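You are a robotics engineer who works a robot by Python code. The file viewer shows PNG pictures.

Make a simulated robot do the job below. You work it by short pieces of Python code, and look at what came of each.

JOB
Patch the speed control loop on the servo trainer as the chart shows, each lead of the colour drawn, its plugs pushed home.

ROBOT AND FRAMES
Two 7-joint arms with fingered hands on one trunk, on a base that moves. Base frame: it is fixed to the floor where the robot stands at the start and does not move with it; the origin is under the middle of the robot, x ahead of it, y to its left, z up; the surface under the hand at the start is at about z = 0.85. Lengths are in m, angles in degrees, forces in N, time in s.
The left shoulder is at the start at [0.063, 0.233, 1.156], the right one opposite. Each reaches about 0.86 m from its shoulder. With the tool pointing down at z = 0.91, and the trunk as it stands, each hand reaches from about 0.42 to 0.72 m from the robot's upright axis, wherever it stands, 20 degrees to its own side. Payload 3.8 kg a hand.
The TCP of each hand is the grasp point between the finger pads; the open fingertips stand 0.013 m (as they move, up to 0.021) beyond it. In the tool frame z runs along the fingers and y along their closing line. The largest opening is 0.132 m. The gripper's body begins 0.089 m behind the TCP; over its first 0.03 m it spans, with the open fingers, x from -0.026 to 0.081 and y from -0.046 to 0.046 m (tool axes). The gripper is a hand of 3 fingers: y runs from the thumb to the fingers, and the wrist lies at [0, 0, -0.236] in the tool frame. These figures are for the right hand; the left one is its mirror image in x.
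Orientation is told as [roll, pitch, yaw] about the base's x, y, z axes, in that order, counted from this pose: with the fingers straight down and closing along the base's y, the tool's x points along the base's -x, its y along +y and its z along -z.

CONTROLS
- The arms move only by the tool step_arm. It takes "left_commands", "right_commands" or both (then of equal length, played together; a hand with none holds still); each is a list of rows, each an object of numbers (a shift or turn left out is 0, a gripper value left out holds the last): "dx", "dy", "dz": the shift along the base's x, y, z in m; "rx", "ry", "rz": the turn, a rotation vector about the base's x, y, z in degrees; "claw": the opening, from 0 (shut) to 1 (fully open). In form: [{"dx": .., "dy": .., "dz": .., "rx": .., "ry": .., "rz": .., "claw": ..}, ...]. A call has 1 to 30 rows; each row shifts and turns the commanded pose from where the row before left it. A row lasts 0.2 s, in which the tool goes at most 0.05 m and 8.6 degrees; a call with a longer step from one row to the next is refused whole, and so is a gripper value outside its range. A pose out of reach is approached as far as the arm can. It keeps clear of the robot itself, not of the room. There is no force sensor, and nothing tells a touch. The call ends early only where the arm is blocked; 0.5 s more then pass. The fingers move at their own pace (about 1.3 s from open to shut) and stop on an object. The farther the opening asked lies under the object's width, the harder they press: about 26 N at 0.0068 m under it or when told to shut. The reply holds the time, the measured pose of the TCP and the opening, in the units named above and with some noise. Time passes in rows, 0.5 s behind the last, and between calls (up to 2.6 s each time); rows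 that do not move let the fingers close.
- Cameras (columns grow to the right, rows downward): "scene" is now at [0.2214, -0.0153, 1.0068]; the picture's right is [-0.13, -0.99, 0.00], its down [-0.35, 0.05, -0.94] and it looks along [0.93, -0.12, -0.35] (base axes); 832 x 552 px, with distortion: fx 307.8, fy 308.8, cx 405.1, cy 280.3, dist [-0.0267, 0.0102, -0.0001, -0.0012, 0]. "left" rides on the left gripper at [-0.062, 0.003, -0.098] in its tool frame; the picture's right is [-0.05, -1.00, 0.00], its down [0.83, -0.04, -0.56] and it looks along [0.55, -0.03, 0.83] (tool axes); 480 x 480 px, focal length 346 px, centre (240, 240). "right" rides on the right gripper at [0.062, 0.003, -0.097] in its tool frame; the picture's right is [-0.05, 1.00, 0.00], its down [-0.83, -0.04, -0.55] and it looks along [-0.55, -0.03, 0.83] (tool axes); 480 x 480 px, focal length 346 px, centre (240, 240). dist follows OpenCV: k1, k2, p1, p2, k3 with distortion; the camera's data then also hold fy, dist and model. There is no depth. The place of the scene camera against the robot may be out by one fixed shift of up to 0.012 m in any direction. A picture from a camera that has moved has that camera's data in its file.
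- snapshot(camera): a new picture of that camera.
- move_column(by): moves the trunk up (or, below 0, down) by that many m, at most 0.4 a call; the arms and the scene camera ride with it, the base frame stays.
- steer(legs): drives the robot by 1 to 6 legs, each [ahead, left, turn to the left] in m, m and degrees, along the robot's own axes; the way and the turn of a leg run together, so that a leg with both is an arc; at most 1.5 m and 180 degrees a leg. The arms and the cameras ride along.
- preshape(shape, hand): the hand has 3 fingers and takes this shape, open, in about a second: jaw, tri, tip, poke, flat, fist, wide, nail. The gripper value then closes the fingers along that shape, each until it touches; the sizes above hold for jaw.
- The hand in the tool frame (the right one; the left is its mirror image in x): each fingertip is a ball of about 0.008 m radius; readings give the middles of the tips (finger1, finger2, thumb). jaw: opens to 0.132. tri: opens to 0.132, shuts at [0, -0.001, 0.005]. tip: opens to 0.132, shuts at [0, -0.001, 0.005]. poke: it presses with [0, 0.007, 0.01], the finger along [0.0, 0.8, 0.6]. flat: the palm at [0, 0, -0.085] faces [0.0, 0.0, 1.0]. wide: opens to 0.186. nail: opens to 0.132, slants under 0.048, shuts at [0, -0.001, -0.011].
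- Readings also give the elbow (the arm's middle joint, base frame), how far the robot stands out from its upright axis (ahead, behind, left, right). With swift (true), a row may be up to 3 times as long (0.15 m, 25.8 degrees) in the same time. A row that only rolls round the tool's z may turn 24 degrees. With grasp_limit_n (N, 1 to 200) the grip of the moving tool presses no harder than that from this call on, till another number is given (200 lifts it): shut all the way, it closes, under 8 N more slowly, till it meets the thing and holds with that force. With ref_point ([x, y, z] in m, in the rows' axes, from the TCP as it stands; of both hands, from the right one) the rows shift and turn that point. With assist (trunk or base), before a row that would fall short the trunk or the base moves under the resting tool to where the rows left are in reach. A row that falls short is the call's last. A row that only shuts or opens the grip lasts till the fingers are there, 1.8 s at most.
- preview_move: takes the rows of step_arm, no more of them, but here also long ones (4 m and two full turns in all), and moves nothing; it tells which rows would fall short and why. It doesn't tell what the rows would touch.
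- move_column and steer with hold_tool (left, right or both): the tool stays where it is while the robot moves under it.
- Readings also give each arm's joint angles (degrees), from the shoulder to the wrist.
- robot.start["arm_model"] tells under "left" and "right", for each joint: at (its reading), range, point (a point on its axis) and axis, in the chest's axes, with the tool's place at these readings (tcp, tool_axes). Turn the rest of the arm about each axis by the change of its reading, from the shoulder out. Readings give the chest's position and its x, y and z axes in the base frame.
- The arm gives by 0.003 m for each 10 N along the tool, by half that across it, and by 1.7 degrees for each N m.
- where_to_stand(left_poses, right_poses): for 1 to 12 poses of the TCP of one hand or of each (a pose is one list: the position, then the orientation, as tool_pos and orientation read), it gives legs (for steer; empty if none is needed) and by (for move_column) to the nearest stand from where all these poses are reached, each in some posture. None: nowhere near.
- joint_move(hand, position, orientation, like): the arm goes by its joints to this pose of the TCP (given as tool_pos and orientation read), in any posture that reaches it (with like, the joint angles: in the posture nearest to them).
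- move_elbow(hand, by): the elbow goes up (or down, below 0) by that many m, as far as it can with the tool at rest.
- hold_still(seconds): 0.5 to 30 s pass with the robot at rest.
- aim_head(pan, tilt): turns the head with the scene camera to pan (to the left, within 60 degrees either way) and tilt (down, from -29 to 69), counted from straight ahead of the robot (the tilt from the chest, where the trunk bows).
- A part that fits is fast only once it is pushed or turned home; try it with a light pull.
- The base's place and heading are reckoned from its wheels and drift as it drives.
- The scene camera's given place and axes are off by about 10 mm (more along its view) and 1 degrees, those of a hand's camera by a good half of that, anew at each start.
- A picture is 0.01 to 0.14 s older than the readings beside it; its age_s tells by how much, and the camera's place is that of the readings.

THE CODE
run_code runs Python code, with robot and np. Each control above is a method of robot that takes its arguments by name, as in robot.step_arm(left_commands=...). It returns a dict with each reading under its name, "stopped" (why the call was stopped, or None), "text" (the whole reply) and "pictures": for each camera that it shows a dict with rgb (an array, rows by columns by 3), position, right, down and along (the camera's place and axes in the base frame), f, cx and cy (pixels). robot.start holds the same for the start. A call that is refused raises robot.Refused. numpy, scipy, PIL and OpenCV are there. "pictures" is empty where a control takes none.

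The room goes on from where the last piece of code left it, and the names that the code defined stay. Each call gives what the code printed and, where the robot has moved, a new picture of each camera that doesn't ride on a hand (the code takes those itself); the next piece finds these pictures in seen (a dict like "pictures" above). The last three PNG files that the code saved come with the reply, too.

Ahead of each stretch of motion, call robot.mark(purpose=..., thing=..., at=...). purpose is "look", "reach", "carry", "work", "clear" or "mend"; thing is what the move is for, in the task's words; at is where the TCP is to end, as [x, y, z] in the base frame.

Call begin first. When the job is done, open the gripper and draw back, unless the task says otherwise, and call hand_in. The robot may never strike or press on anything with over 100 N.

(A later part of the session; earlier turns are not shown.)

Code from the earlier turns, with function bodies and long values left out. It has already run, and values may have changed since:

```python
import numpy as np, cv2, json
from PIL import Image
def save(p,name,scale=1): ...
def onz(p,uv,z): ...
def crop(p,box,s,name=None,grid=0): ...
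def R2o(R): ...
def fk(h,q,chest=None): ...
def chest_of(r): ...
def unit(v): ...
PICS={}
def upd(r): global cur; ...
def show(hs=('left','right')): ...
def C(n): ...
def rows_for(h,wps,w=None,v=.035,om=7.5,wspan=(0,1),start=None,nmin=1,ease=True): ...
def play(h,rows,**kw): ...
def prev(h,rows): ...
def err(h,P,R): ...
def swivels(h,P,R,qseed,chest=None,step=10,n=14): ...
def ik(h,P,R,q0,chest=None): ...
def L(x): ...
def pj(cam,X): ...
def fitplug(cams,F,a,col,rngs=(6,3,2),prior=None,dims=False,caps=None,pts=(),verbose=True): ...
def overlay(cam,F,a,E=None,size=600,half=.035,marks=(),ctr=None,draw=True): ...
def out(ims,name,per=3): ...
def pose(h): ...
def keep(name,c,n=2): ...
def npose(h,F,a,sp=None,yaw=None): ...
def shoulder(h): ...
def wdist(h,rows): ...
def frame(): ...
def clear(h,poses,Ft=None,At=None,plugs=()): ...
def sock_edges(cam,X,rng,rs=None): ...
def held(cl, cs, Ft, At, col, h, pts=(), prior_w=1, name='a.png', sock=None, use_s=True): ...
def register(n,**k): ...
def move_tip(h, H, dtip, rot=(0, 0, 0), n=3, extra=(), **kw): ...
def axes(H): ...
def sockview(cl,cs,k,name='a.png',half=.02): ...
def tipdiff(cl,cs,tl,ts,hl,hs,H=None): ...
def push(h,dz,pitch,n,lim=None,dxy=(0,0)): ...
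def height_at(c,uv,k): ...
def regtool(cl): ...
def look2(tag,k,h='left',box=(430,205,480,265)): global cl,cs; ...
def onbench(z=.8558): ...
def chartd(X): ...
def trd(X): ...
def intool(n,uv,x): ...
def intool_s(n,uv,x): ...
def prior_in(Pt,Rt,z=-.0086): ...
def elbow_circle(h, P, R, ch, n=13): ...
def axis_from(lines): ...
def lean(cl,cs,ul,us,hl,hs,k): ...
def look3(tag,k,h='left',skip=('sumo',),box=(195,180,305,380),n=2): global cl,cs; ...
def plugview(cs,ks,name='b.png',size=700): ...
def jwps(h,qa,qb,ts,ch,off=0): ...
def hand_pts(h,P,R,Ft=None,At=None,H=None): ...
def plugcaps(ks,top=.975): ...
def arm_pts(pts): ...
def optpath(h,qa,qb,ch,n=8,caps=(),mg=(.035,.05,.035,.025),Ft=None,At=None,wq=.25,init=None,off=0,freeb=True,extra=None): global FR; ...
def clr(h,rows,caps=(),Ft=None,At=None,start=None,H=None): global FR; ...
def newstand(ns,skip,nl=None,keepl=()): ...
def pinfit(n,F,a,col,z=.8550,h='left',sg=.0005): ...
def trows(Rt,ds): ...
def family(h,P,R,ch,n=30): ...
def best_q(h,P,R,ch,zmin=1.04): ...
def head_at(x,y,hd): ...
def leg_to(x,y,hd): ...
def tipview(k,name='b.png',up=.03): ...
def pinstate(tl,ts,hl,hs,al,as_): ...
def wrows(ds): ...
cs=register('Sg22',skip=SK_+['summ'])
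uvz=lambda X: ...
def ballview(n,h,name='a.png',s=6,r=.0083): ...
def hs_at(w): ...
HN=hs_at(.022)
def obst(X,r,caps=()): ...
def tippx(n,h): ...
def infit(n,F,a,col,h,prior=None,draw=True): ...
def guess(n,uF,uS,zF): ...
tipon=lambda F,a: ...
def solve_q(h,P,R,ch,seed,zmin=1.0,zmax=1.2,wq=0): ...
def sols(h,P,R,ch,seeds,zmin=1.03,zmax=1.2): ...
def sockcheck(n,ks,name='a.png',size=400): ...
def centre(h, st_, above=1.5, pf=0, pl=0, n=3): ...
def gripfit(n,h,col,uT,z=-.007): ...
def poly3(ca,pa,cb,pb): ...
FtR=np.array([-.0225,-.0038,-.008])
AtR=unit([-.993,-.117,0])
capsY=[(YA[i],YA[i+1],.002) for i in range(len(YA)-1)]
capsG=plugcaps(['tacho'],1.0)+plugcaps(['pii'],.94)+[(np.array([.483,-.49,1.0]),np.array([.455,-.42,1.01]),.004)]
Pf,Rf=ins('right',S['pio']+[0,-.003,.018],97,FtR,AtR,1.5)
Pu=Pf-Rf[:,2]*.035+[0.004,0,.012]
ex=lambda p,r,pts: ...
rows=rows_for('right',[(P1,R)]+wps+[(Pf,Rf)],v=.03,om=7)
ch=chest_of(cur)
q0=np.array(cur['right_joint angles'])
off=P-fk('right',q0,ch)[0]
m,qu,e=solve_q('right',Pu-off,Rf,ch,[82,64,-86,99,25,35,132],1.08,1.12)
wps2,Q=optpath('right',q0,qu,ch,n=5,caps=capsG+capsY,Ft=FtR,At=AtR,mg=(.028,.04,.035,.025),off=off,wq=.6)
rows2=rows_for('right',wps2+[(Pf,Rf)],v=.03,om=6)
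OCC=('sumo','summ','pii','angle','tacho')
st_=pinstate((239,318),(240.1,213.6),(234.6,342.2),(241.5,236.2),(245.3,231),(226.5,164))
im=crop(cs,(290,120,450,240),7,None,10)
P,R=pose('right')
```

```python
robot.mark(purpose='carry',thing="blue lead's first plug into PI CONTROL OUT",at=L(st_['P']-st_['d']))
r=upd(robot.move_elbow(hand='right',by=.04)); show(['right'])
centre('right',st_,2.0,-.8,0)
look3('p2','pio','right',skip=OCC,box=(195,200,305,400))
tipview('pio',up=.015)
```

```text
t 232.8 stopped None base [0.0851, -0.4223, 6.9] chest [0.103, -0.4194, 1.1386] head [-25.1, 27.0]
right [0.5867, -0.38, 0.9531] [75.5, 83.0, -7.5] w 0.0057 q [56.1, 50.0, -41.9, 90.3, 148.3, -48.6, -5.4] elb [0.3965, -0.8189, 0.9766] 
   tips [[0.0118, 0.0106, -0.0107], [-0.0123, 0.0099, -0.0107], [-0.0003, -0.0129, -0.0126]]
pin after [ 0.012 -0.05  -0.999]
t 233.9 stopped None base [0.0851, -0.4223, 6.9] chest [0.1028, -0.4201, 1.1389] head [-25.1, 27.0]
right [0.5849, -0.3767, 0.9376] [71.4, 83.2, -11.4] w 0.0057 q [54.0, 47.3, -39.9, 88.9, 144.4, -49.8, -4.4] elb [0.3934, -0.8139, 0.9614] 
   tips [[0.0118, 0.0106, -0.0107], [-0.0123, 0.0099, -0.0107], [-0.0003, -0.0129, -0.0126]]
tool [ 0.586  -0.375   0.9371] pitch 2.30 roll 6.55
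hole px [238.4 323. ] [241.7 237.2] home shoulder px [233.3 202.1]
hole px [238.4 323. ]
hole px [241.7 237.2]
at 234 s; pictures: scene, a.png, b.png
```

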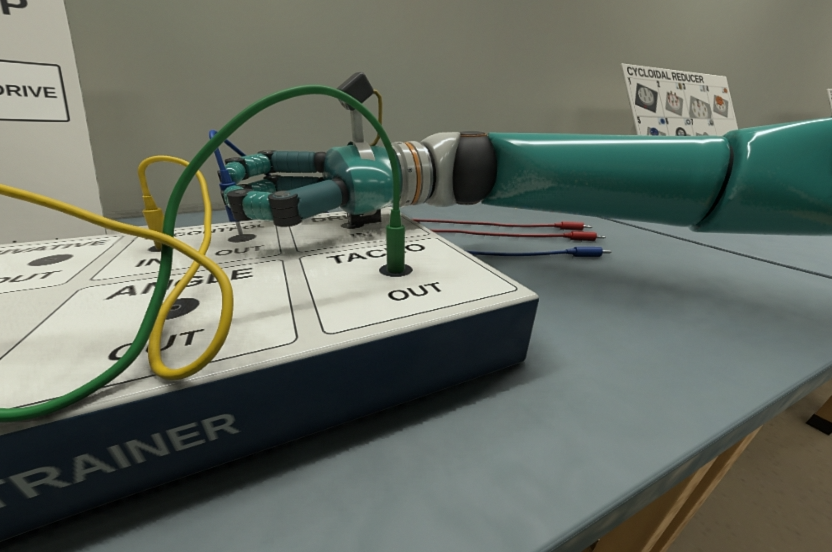

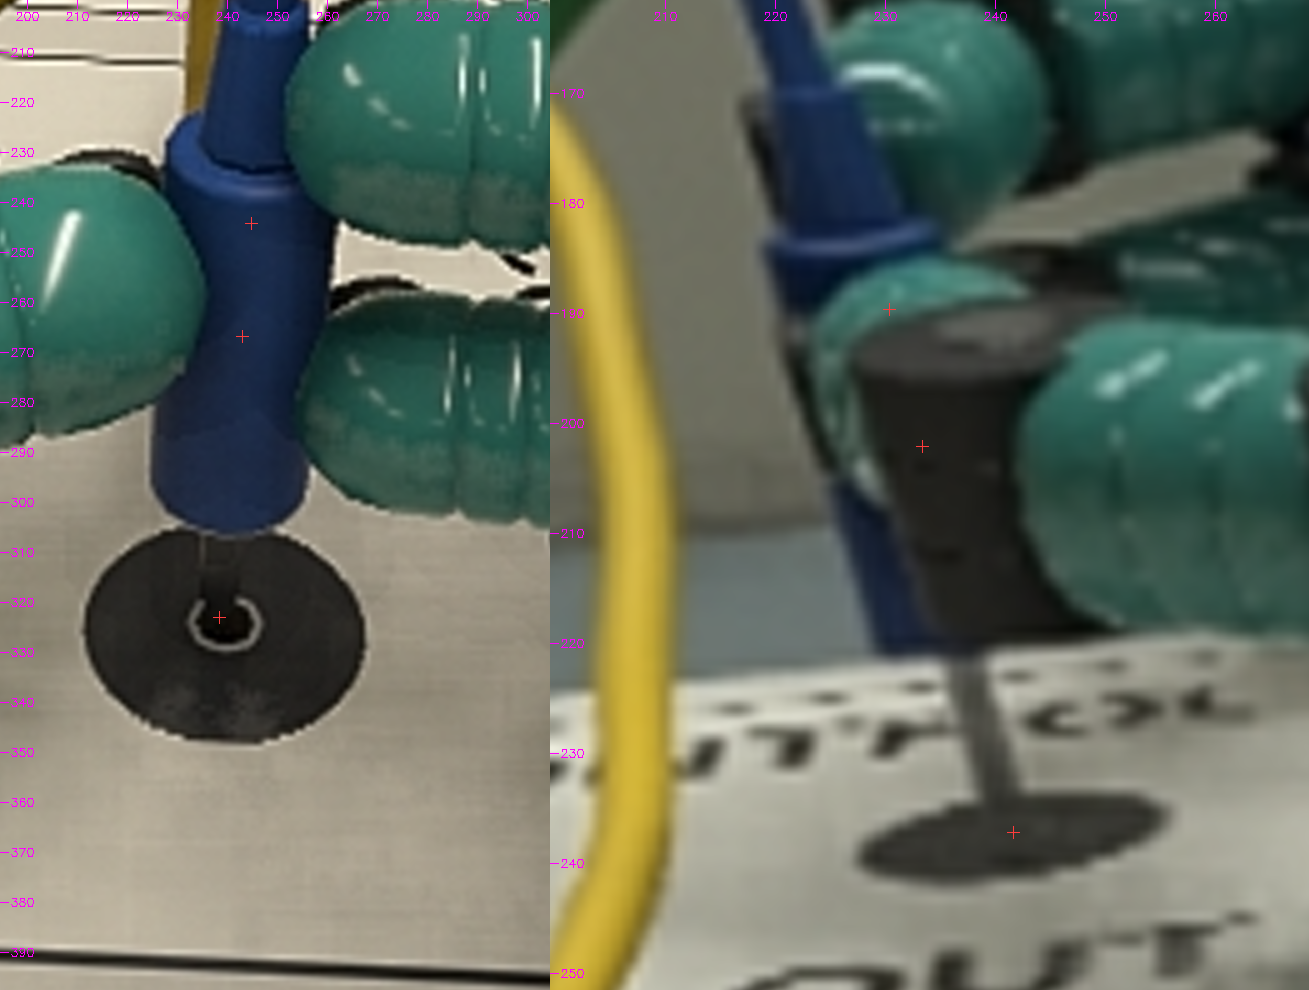

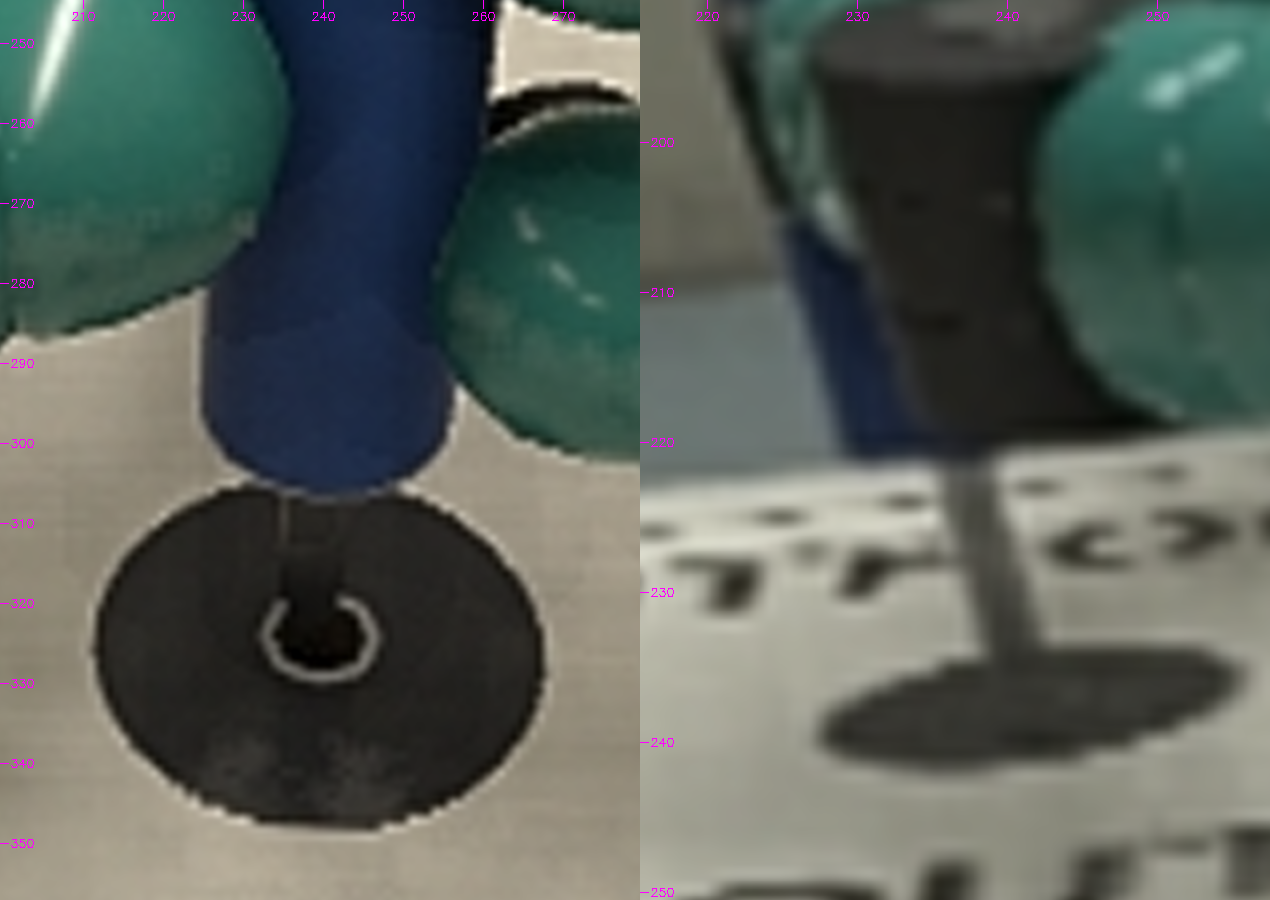

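```python
st_=pinstate((239,318),(240.6,233.7),(239.7,324.2),(241.6,237.2),(245.3,231),(227,183.5)); fw,sd=st_['fw'],st_['sd']
d=st_['d']; df,dl=d@fw*1e3,d@sd*1e3
if abs(df)<1.2 and abs(dl)<1.2:
    robot.mark(purpose='work',thing="push the blue plug home in PI CONTROL OUT",at=[.586,-.377,.920])
    r=play('right',wrows([(-df,-dl,1.2),(0,0,2),(-.3,0,2.2)])); show(['right'])
    look3('p3','pio','right',skip=OCC,box=(195,200,305,400))
```

```text
tip-hole mm [-0.5   0.11  1.66] res [-0.   0.3 -0.1 -0.1] hole vs model [ 586.5 -383.5  898.5]
tip: fwd 0.16 left 0.49 up 1.66 mm | pin points fwd -1.6 left -0.2 deg | hand pitch 2.3 roll 6.5
in tool: tip [-35.3  -5.1  -6.8] a [-0.994 -0.11   0.013] axis at x=0 [ 0.  -1.2 -7.3] F dist 23.5
t 235.1 stopped None base [0.0851, -0.4223, 6.9] chest [0.1028, -0.4201, 1.1387] head [-25.1, 27.0]
right [0.5863, -0.3764, 0.9318] [71.5, 83.2, -11.3] w 0.0057 q [52.2, 44.9, -36.3, 88.1, 140.1, -52.0, -2.3] elb [0.3872, -0.8021, 0.9459] 
   tips [[0.0118, 0.0106, -0.0107], [-0.0123, 0.0099, -0.0107], [-0.0003, -0.0129, -0.0126]]
tool [ 0.587  -0.3744  0.9319] pitch 2.26 roll 6.58
hole px [236.3 315. ] [241.6 236.8] home shoulder px [233.3 201.7]
at 235 s; pictures: scene, a.png
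```

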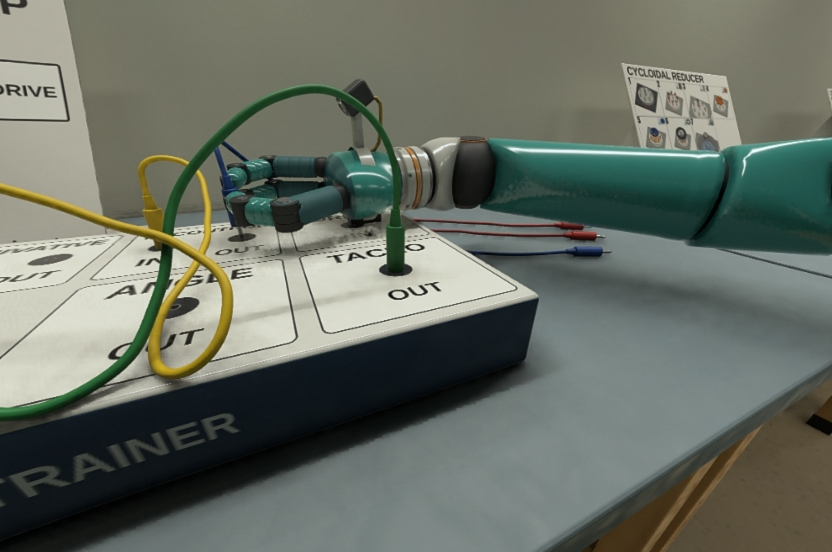

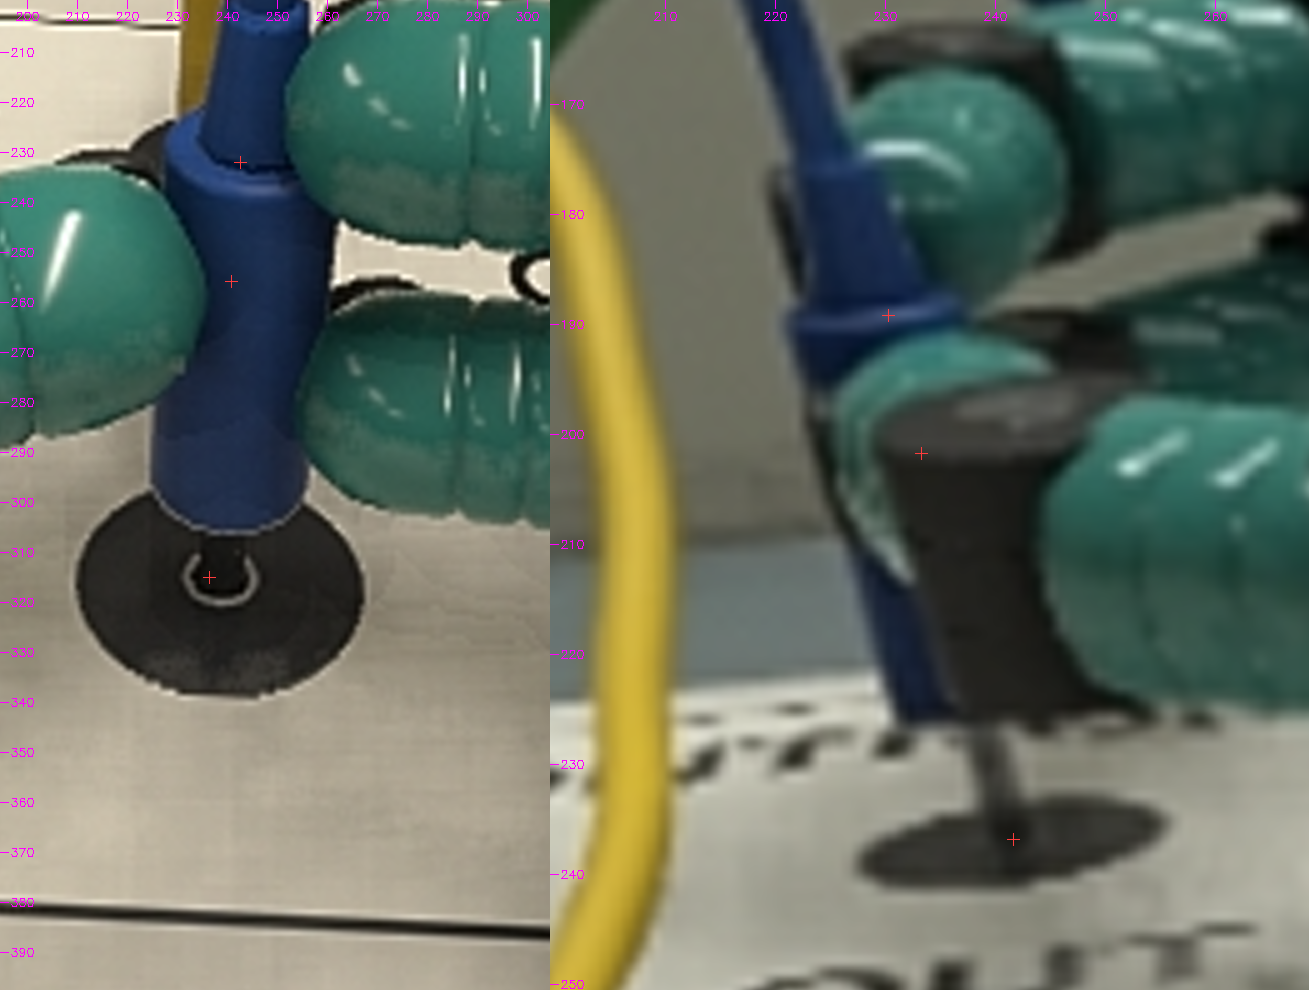

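```python
push('right',.008,2,3,10,tuple(-fw[:2]*.0011))
look3('p4','pio','right',skip=OCC,box=(195,190,305,390))
```

```text
t 236.2 stopped None base [0.0851, -0.4223, 6.9] chest [0.1025, -0.4201, 1.1387] head [-25.1, 27.0]
right [0.5845, -0.3773, 0.9272] [57.8, 82.0, -25.1] w 0.0059 q [52.7, 45.7, -37.3, 88.4, 138.6, -51.5, -1.4] elb [0.3888, -0.8083, 0.9521] 
   tips [[0.0118, 0.0106, -0.0107], [-0.0123, 0.0099, -0.0107], [-0.0002, -0.0124, -0.012]]
tool [ 0.5863 -0.3764  0.926 ] pitch 4.20 roll 6.70
hole px [239.5 299.8] [241.6 236.9] home shoulder px [233.2 201.8]
at 236 s; pictures: scene, a.png
```

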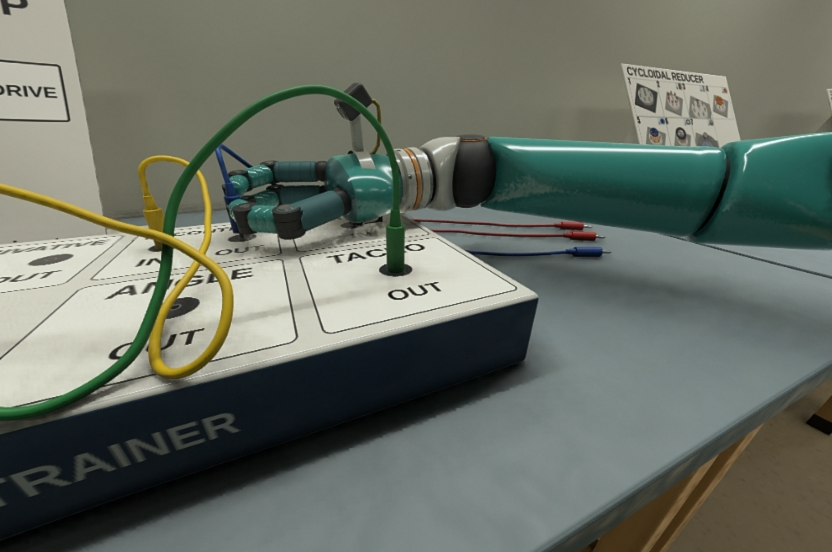

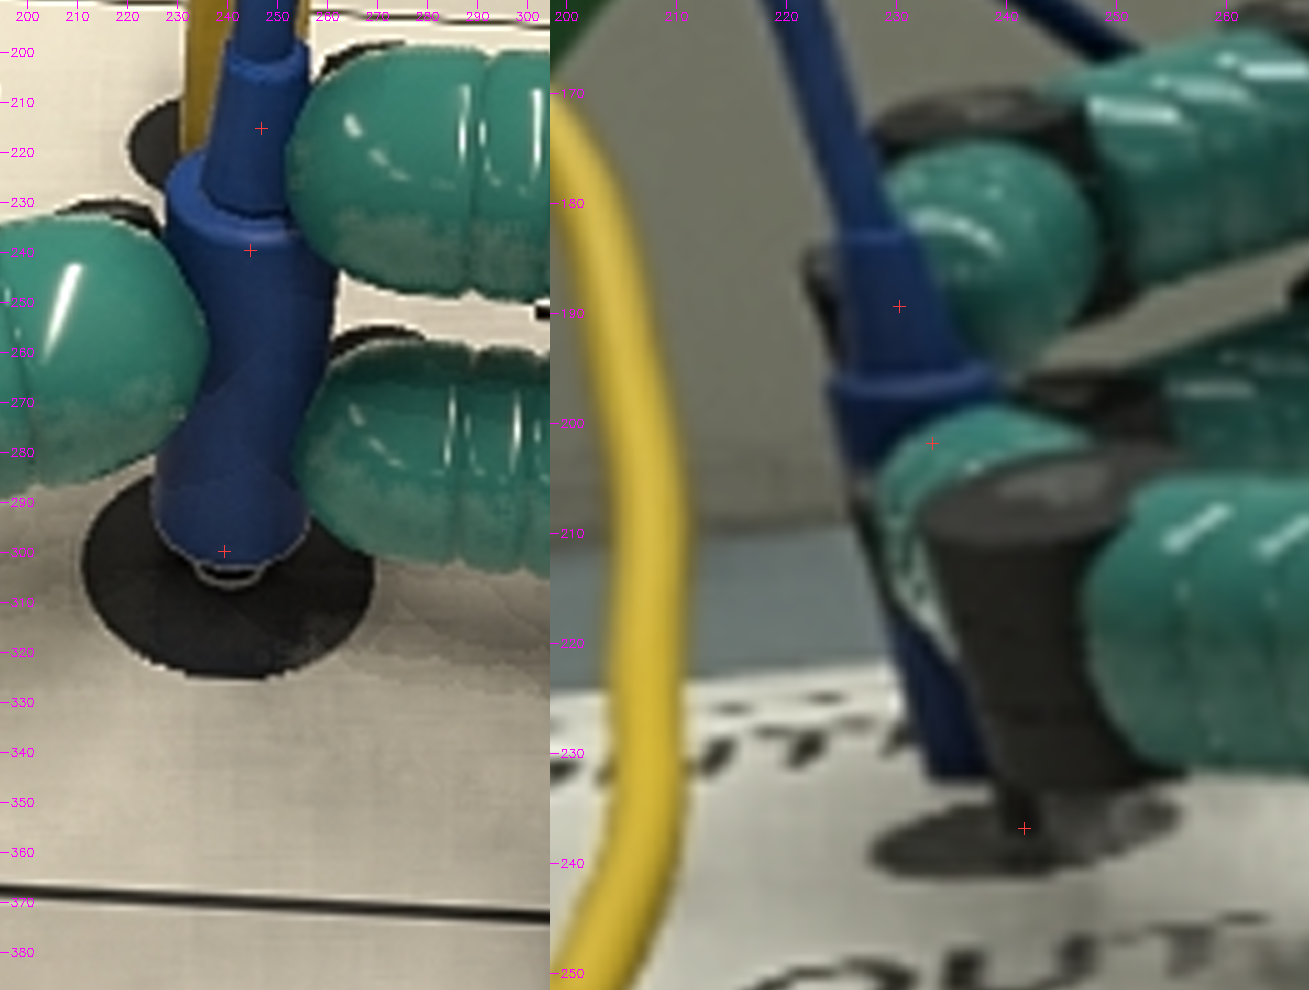

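```python
push('right',.0085,1.3,3,10)
look3('p5','pio','right',skip=OCC,box=(195,180,305,380))
plugview(cs,['pio','pii'])
```

```text
t 237.0 stopped None base [0.0852, -0.4223, 6.9] chest [0.1024, -0.4202, 1.1387] head [-25.1, 27.0]
right [0.5843, -0.3768, 0.9204] [51.0, 81.4, -31.7] w 0.0058 q [53.0, 45.9, -37.9, 88.2, 137.7, -51.4, -1.1] elb [0.3896, -0.8076, 0.9531] 
   tips [[0.0118, 0.0106, -0.0107], [-0.0123, 0.0099, -0.0107], [-0.0002, -0.0124, -0.012]]
tool [ 0.5861 -0.3761  0.9196] pitch 5.48 roll 6.66
hole px [240.8 288.5] [241.6 236.9] home shoulder px [233.3 201.9]
at 237 s; pictures: scene, a.png, b.png
```

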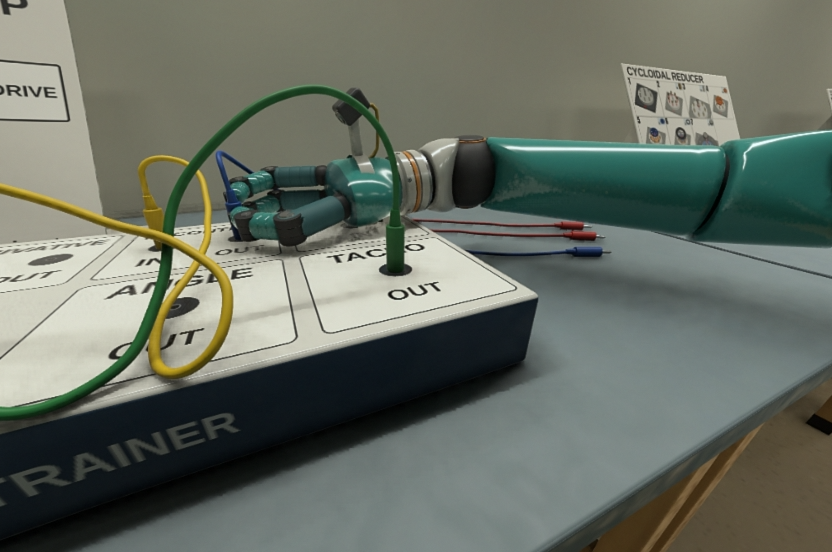

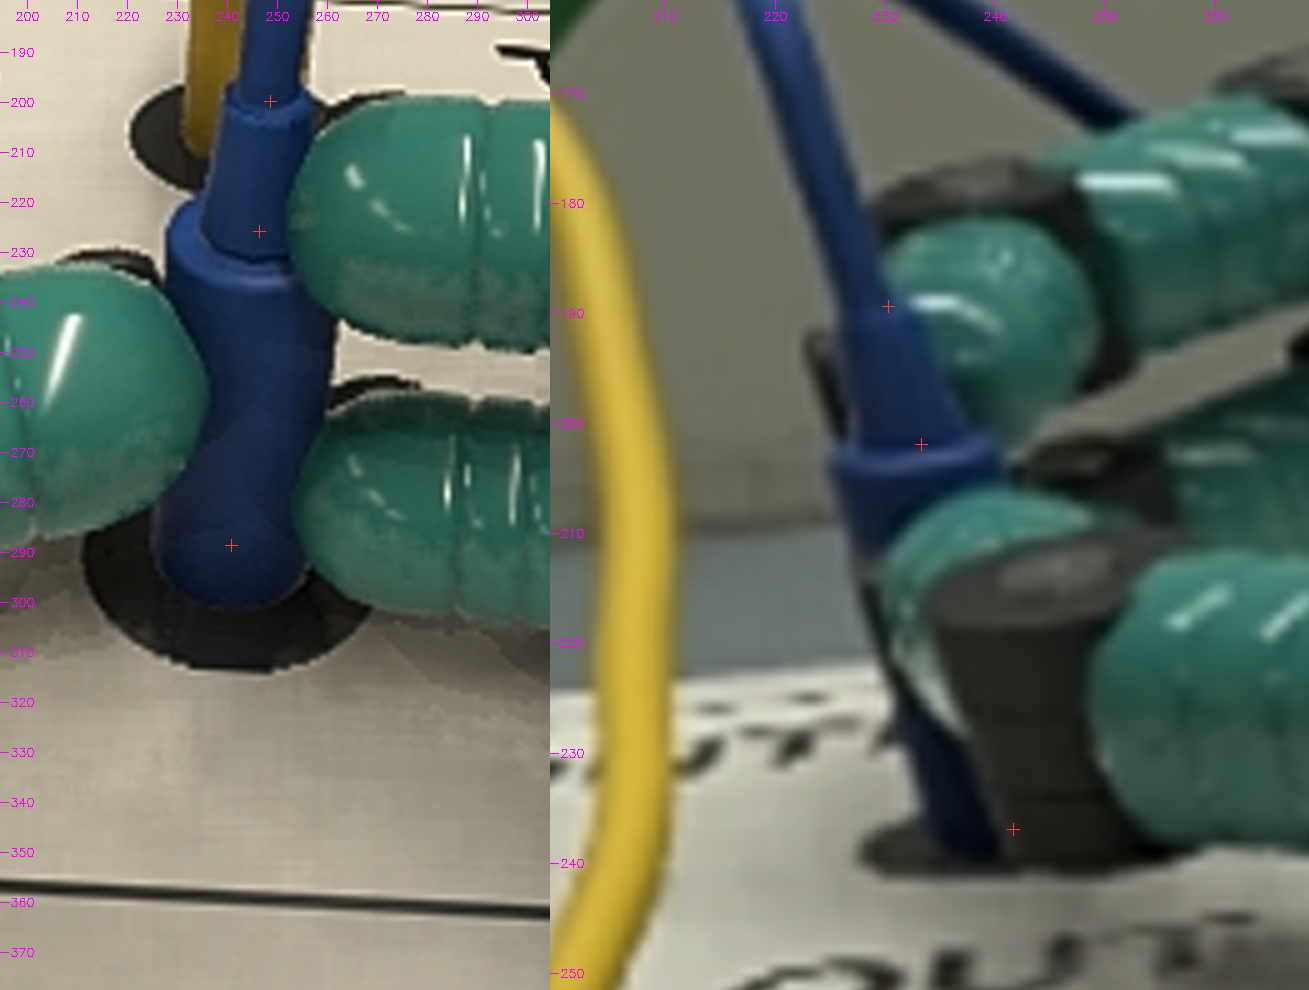

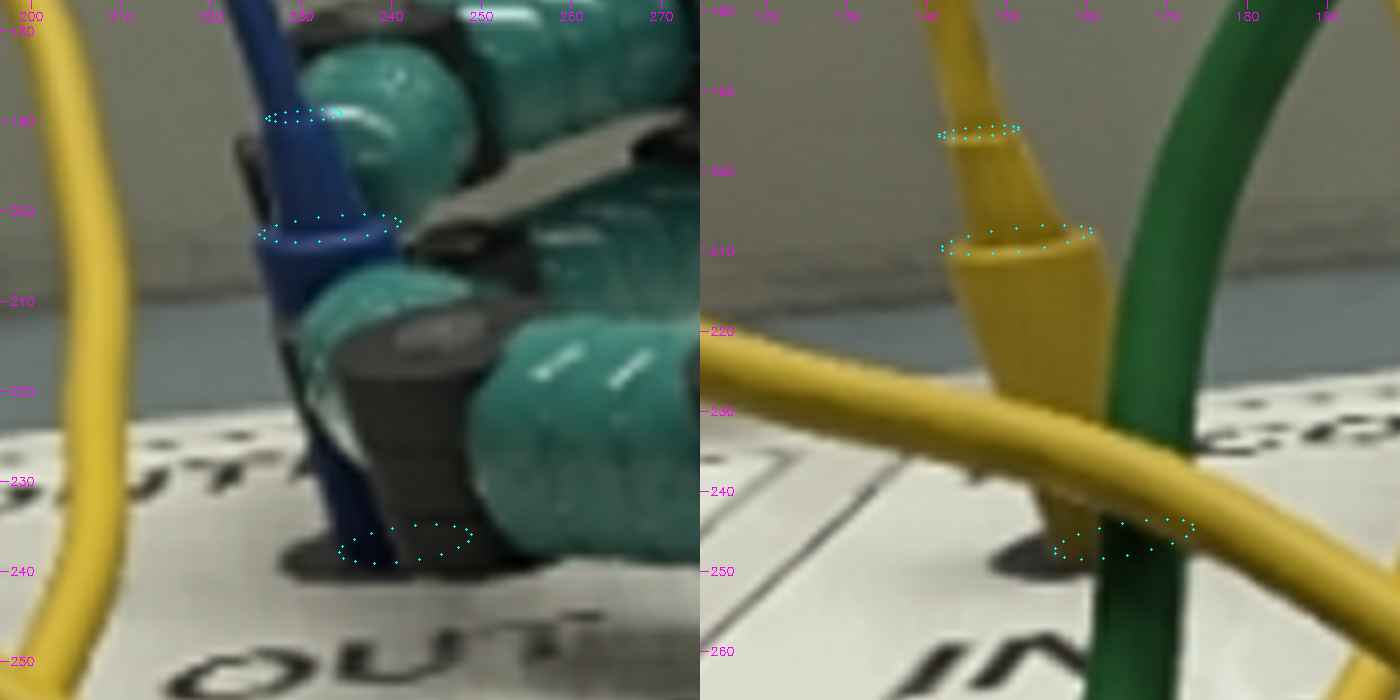

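```python
robot.mark(purpose='work',thing="light pull on the blue plug in PI CONTROL OUT",at=[.586,-.376,.921])
push('right',-.0060,0,2,10)
look3('p6','pio','right',skip=OCC,box=(195,180,305,380))
keep('L5c','left',2)
out([cv2.resize(PICS['Rp6']['rgb'],(720,720)),cv2.resize(PICS['L5c']['rgb'],(720,720))],'b.png')
crop(cs,(440,205,640,285),7,'c.png',10);
```

```text
t 237.7 stopped None base [0.0851, -0.4223, 6.9] chest [0.1029, -0.4201, 1.1385] head [-25.1, 27.0]
right [0.585, -0.3767, 0.9203] [49.0, 81.2, -33.8] w 0.0058 q [53.1, 46.2, -37.9, 88.6, 137.4, -51.2, -0.5] elb [0.3899, -0.812, 0.9592] 
   tips [[0.0118, 0.0106, -0.0107], [-0.0123, 0.0099, -0.0107], [-0.0002, -0.0124, -0.012]]
tool [ 0.5868 -0.3767  0.9201] pitch 5.85 roll 6.80
hole px [239.1 287.7] [241.4 236.5] home shoulder px [233.  201.4]
at 238 s; pictures: scene, a.png, b.png, c.png
```

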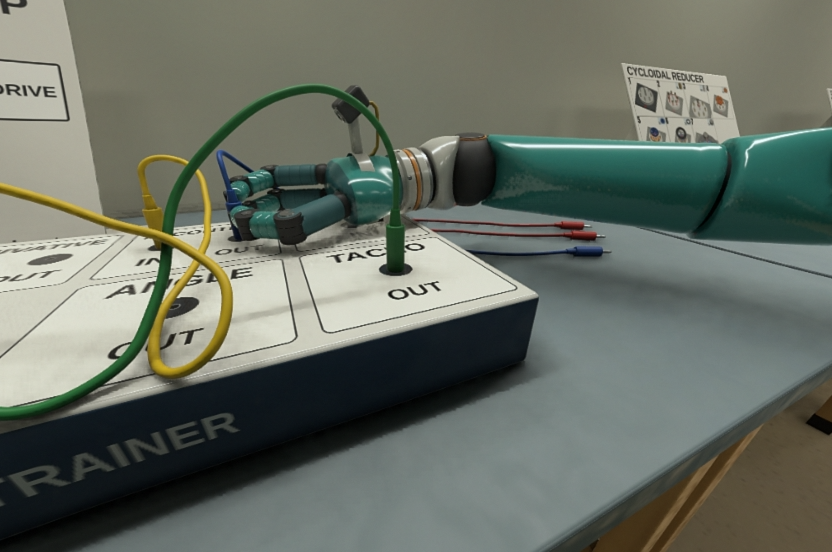

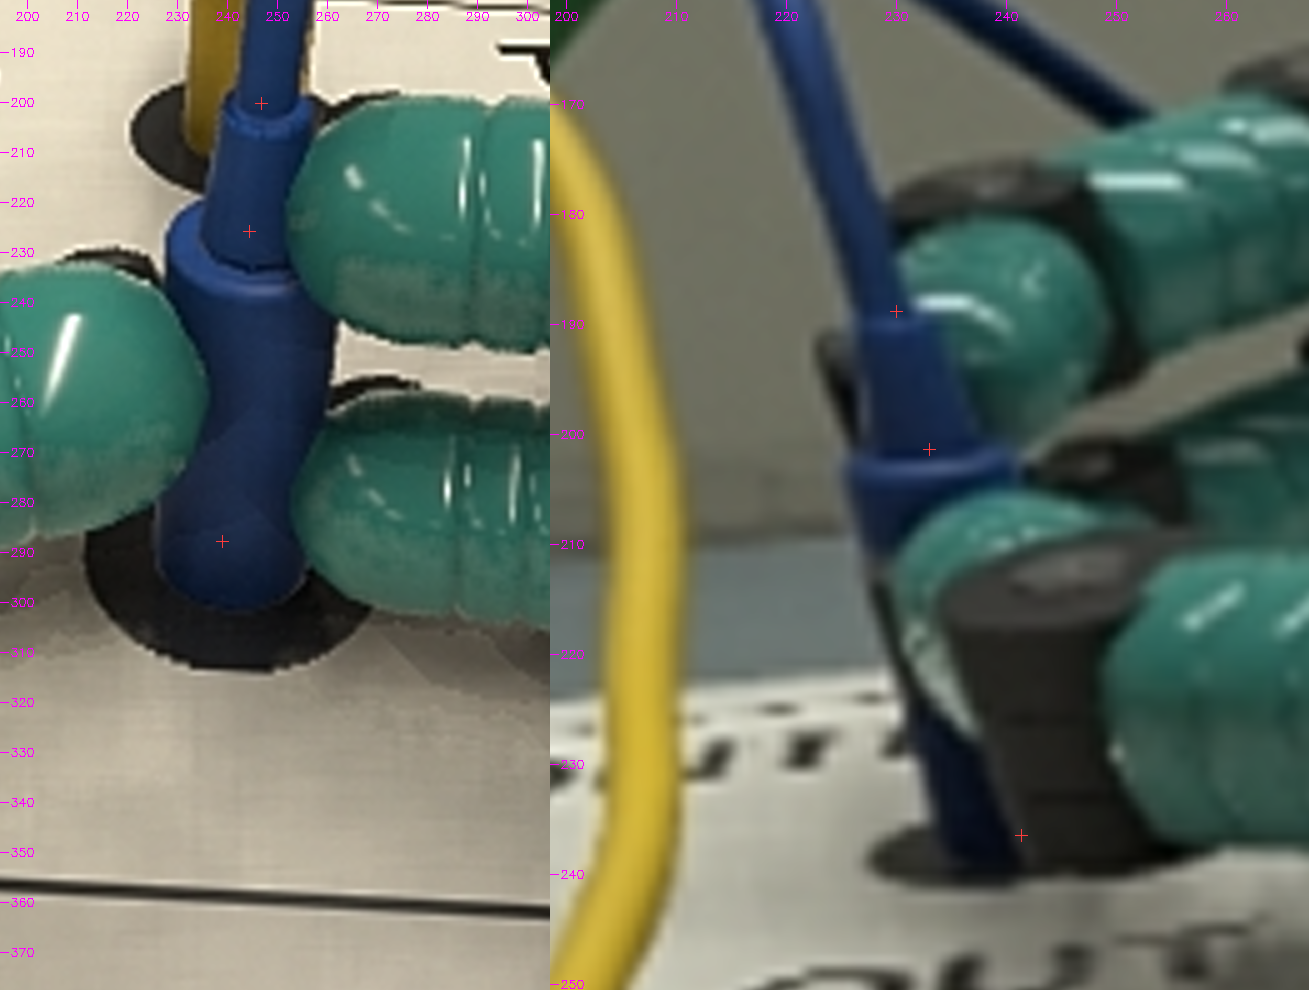

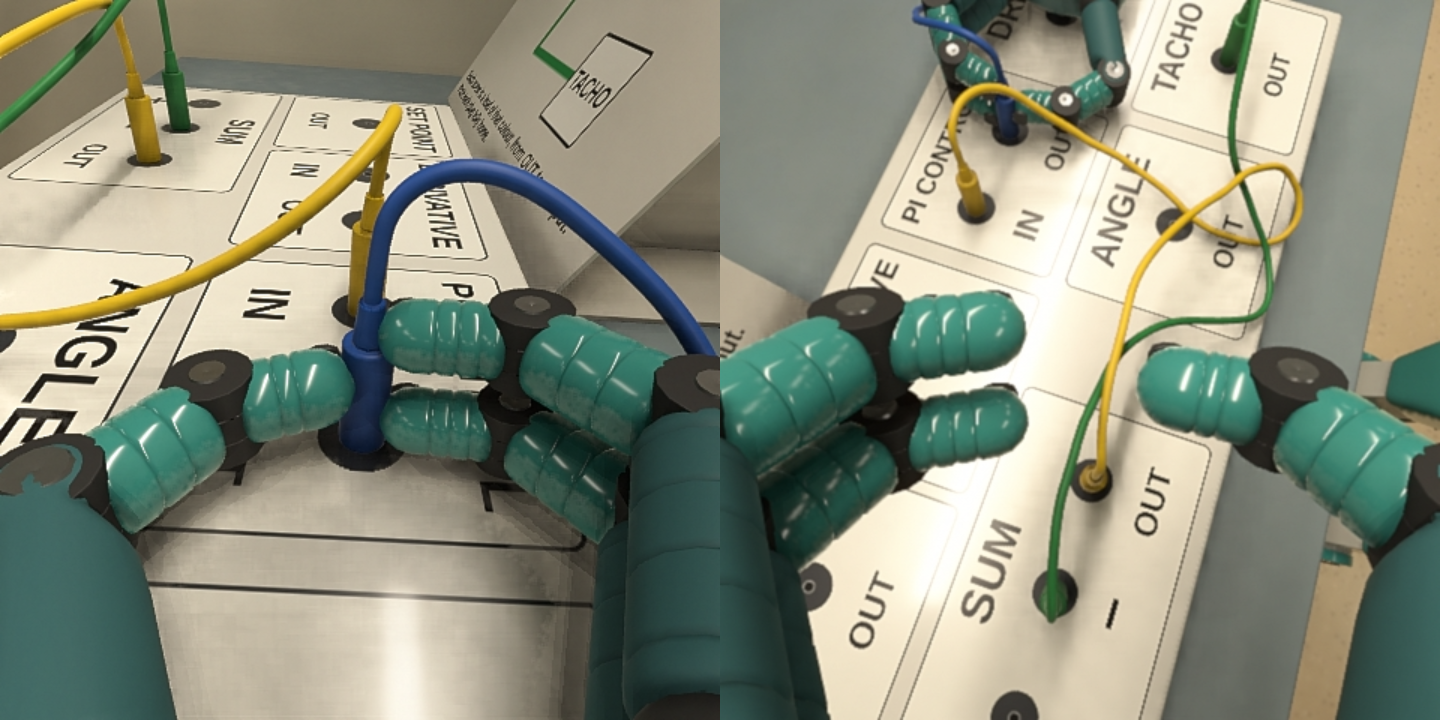

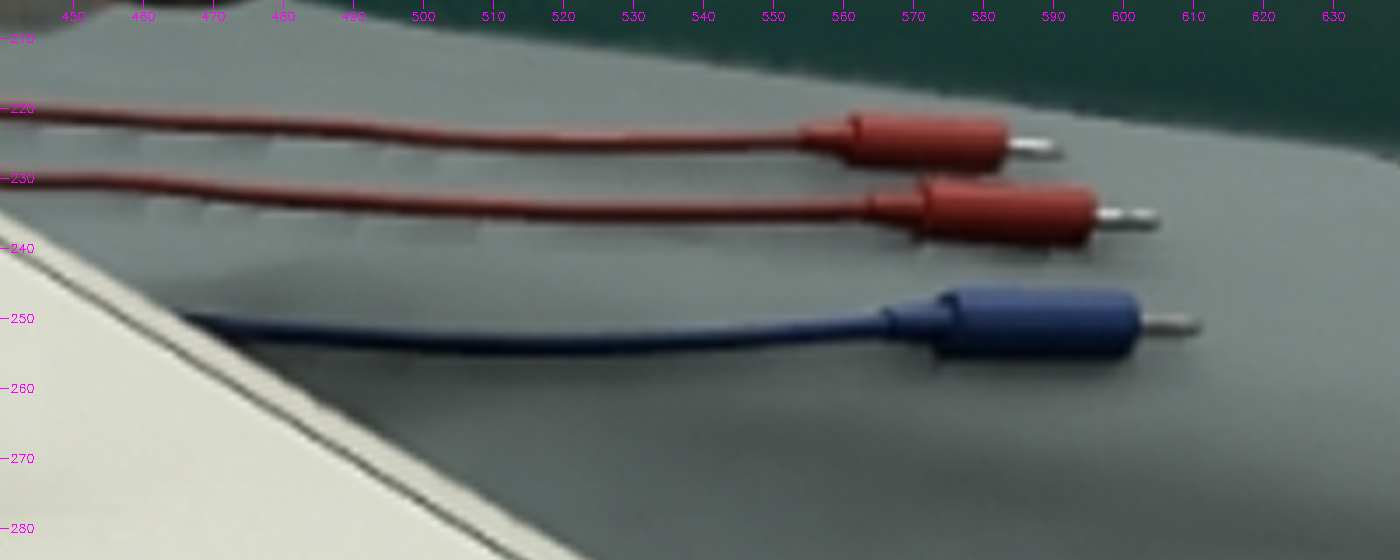

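```python
F=onz(cs,(600.8,251),.8556); S_=onz(cs,(575.3,250.8),.8556); print(F,unit(F-S_),np.linalg.norm(F-S_))
Fb,ab,E=fitplug([cs],F,unit(F-S_),'blue',prior=onbench(.8556),rngs=(3,2))
print([onz(cs,u,.852).round(3) for u in[(550,252.5),(510,254),(470,251)]])
Pp,Rp=npose('right',Fb,ab,.022); print(Pp,R2o(Rp)); Ph=Pp.copy(); Ph[2]=.877
P,R=pose('right'); ch=chest_of(cur); q0=np.array(cur['right_joint angles']); off=P-fk('right',q0,ch)[0]
P[2]=.9215
Pr0=P-R[:,2]*.028+[0,0,.003]; Pr=P-R[:,2]*.07+[-.008,0,.012]; qr=ik('right',Pr-off,R,q0); print(qr.round())
m,qh,e=solve_q('right',Ph+[0,0,.025]-off,Rp,ch,[80,100,-78,119,95,-70,75],1.08,1.19,wq=.002); print(m,qh.round(),e)
capsG=plugcaps(['tacho'],1.0)+plugcaps(['pii','pio'],.97)
wps,Q=optpath('right',qr,qh,ch,caps=capsG,mg=(.02,.045,.035,.02),off=off,wq=.4)
rows=rows_for('right',[(Pr0,R),(Pr,R)]+wps+[(Ph,Rp)],v=.04,om=8,start=(P,R))
clr('right',rows,capsG,H=hs_at(.022)); prev('right',rows)
```

```text
[ 0.5523 -0.7613  0.8556] [-0.3076 -0.9515  0.    ] 0.03021799492295772
F [ 0.552  -0.7585  0.8552] a [-0.251  -0.9676 -0.028 ] dims [0.03   0.0058] n [38] rms 0.43 sd mm [1.35 1.83 0.67] deg [3.2 0.8]
[array([ 0.573, -0.707,  0.852]), array([ 0.583, -0.659,  0.852]), array([ 0.605, -0.618,  0.852])]
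[ 0.5581 -0.7373  0.8599] [  0.       0.     -98.5414]
[ 49.  54. -32.  91. 142. -58.  -2.]
31.018065574385645 [ 85.  94. -72. 113.  97. -78.  55.] [ 0.3336 -0.9274  1.1978]
[ 50.  63. -34.  95. 138. -57.   7.] [ 0.585 -0.482  0.935] elb [ 0.36 -0.88  1.01]
[ 52.  71. -36.  98. 133. -58.  15.] [ 0.583 -0.518  0.93 ] elb [ 0.36 -0.9   1.05]
[ 56.  78. -40. 101. 128. -59.  22.] [ 0.581 -0.554  0.926] elb [ 0.35 -0.92  1.09]
[ 60.  83. -44. 104. 123. -62.  29.] [ 0.577 -0.59   0.921] elb [ 0.35 -0.92  1.12]
[ 64.  88. -48. 107. 116. -65.  36.] [ 0.573 -0.627  0.916] elb [ 0.34 -0.93  1.15]
[ 69.  91. -53. 109. 110. -70.  43.] [ 0.569 -0.663  0.911] elb [ 0.34 -0.93  1.17]
[ 74.  93. -59. 111. 103. -75.  49.] [ 0.564 -0.7    0.907] elb [ 0.33 -0.93  1.18]
[ 79.  94. -64. 113.  96. -80.  55.] [ 0.558 -0.737  0.902] elb [ 0.33 -0.93  1.19]
clear trainer/bench/chart/plugs
 [[ 10  22  24  21  20  21  35  51  70  92 114 136 151 140 132]
 [ 58  71  73  70  68  67  65  64  62  60  59  57  57  44  30]
 [177 214 244 266 288 310 332 355 379 403 422 432 447 444 441]
 [ 15  32  36  47  57  71  88 106 126 145 151 159 172 173 173]]
15 rows: every row is in reach
right fingertips at the last pose, as now bent (base frame): [[0.569, -0.727, 0.887], [0.566, -0.751, 0.887], [0.546, -0.736, 0.888]]
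at 238 s; pictures: scene
```

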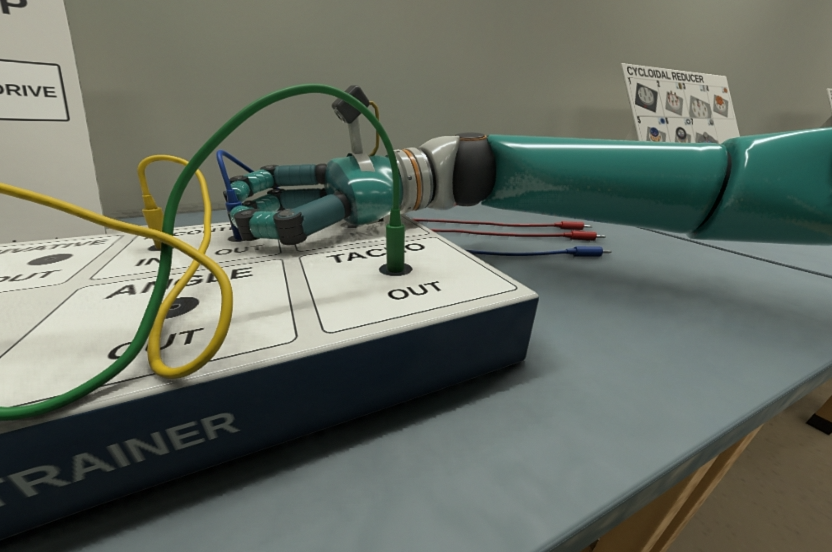

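```python
Fb=np.array([.552,-.760,.8556]); ab=unit([-.28,-.96,0]); Pp,Rp=npose('right',Fb,ab,.022); Ph=Pp.copy(); Ph[2]=.877
robot.mark(purpose='clear',thing="blue plug in PI CONTROL OUT",at=L(Pr))
r=play('right',[dict(claw=.022/.132)],grasp_limit_n=200); show(['right'])
P,R=pose('right'); print(P)
wps[-1]=(Ph+[0,0,.025],Rp)
rows=rows_for('right',[(Pr0,R),(Pr,R)]+wps+[(Ph,Rp)],v=.04,om=8)
robot.mark(purpose='reach',thing="blue lead's second plug",at=L(Ph))
r=play('right',rows); show(['right']); err('right',Ph,Rp)
keep('Rb5','right',1); save(PICS['Rb5'],'a.png',2)
Fb,ab,E,Pt,Rt=pinfit('Rb5',Fb,ab,'blue',.8556,'right'); out([overlay(C('Rb5'),Fb,ab,size=600,half=.035)],'b.png')
```

```text
t 238.9 stopped None base [0.0851, -0.4223, 6.9] chest [0.1029, -0.4201, 1.1386] head [-25.1, 27.0]
right [0.5849, -0.3767, 0.9203] [49.2, 81.2, -33.4] w 0.0213 q [53.0, 46.1, -37.9, 88.6, 137.5, -51.3, -0.5] elb [0.3864, -0.8036, 0.9563] 
   tips [[0.0122, 0.0183, -0.011], [-0.0113, 0.0199, -0.0108], [-0.0001, -0.0204, -0.0125]]
[ 0.5855 -0.3769  0.921 ]
t 242.3 stopped None base [0.0851, -0.4223, 6.9] chest [0.1031, -0.4202, 1.1384] head [-25.1, 27.0]
right [0.558, -0.7401, 0.8766] [0.2, 0.1, -100.5] w 0.0217 q [66.7, 90.6, -53.3, 112.1, 91.4, -80.6, 57.0] elb [0.332, -0.9339, 1.162] 
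   tips [[0.0122, 0.0183, -0.011], [-0.0113, 0.0199, -0.0108], [-0.0001, -0.0204, -0.0125]]
err mm [ 0.3 -0.  -0.5] deg [ 0.07 -0.08 -0.34]
F [ 0.5547 -0.7628  0.8557] a [-0.3042 -0.9526 -0.0018] dims [0.03   0.0058] n [38] rms 0.26 sd mm [0.11 0.27 0.39] deg [0.3 0.3]
plug in tool [-24.2   0.2  20.8] [-0.992 -0.124  0.   ] tool [ 0.5589 -0.739   0.8765]
at 242 s; pictures: scene, a.png, b.png
```

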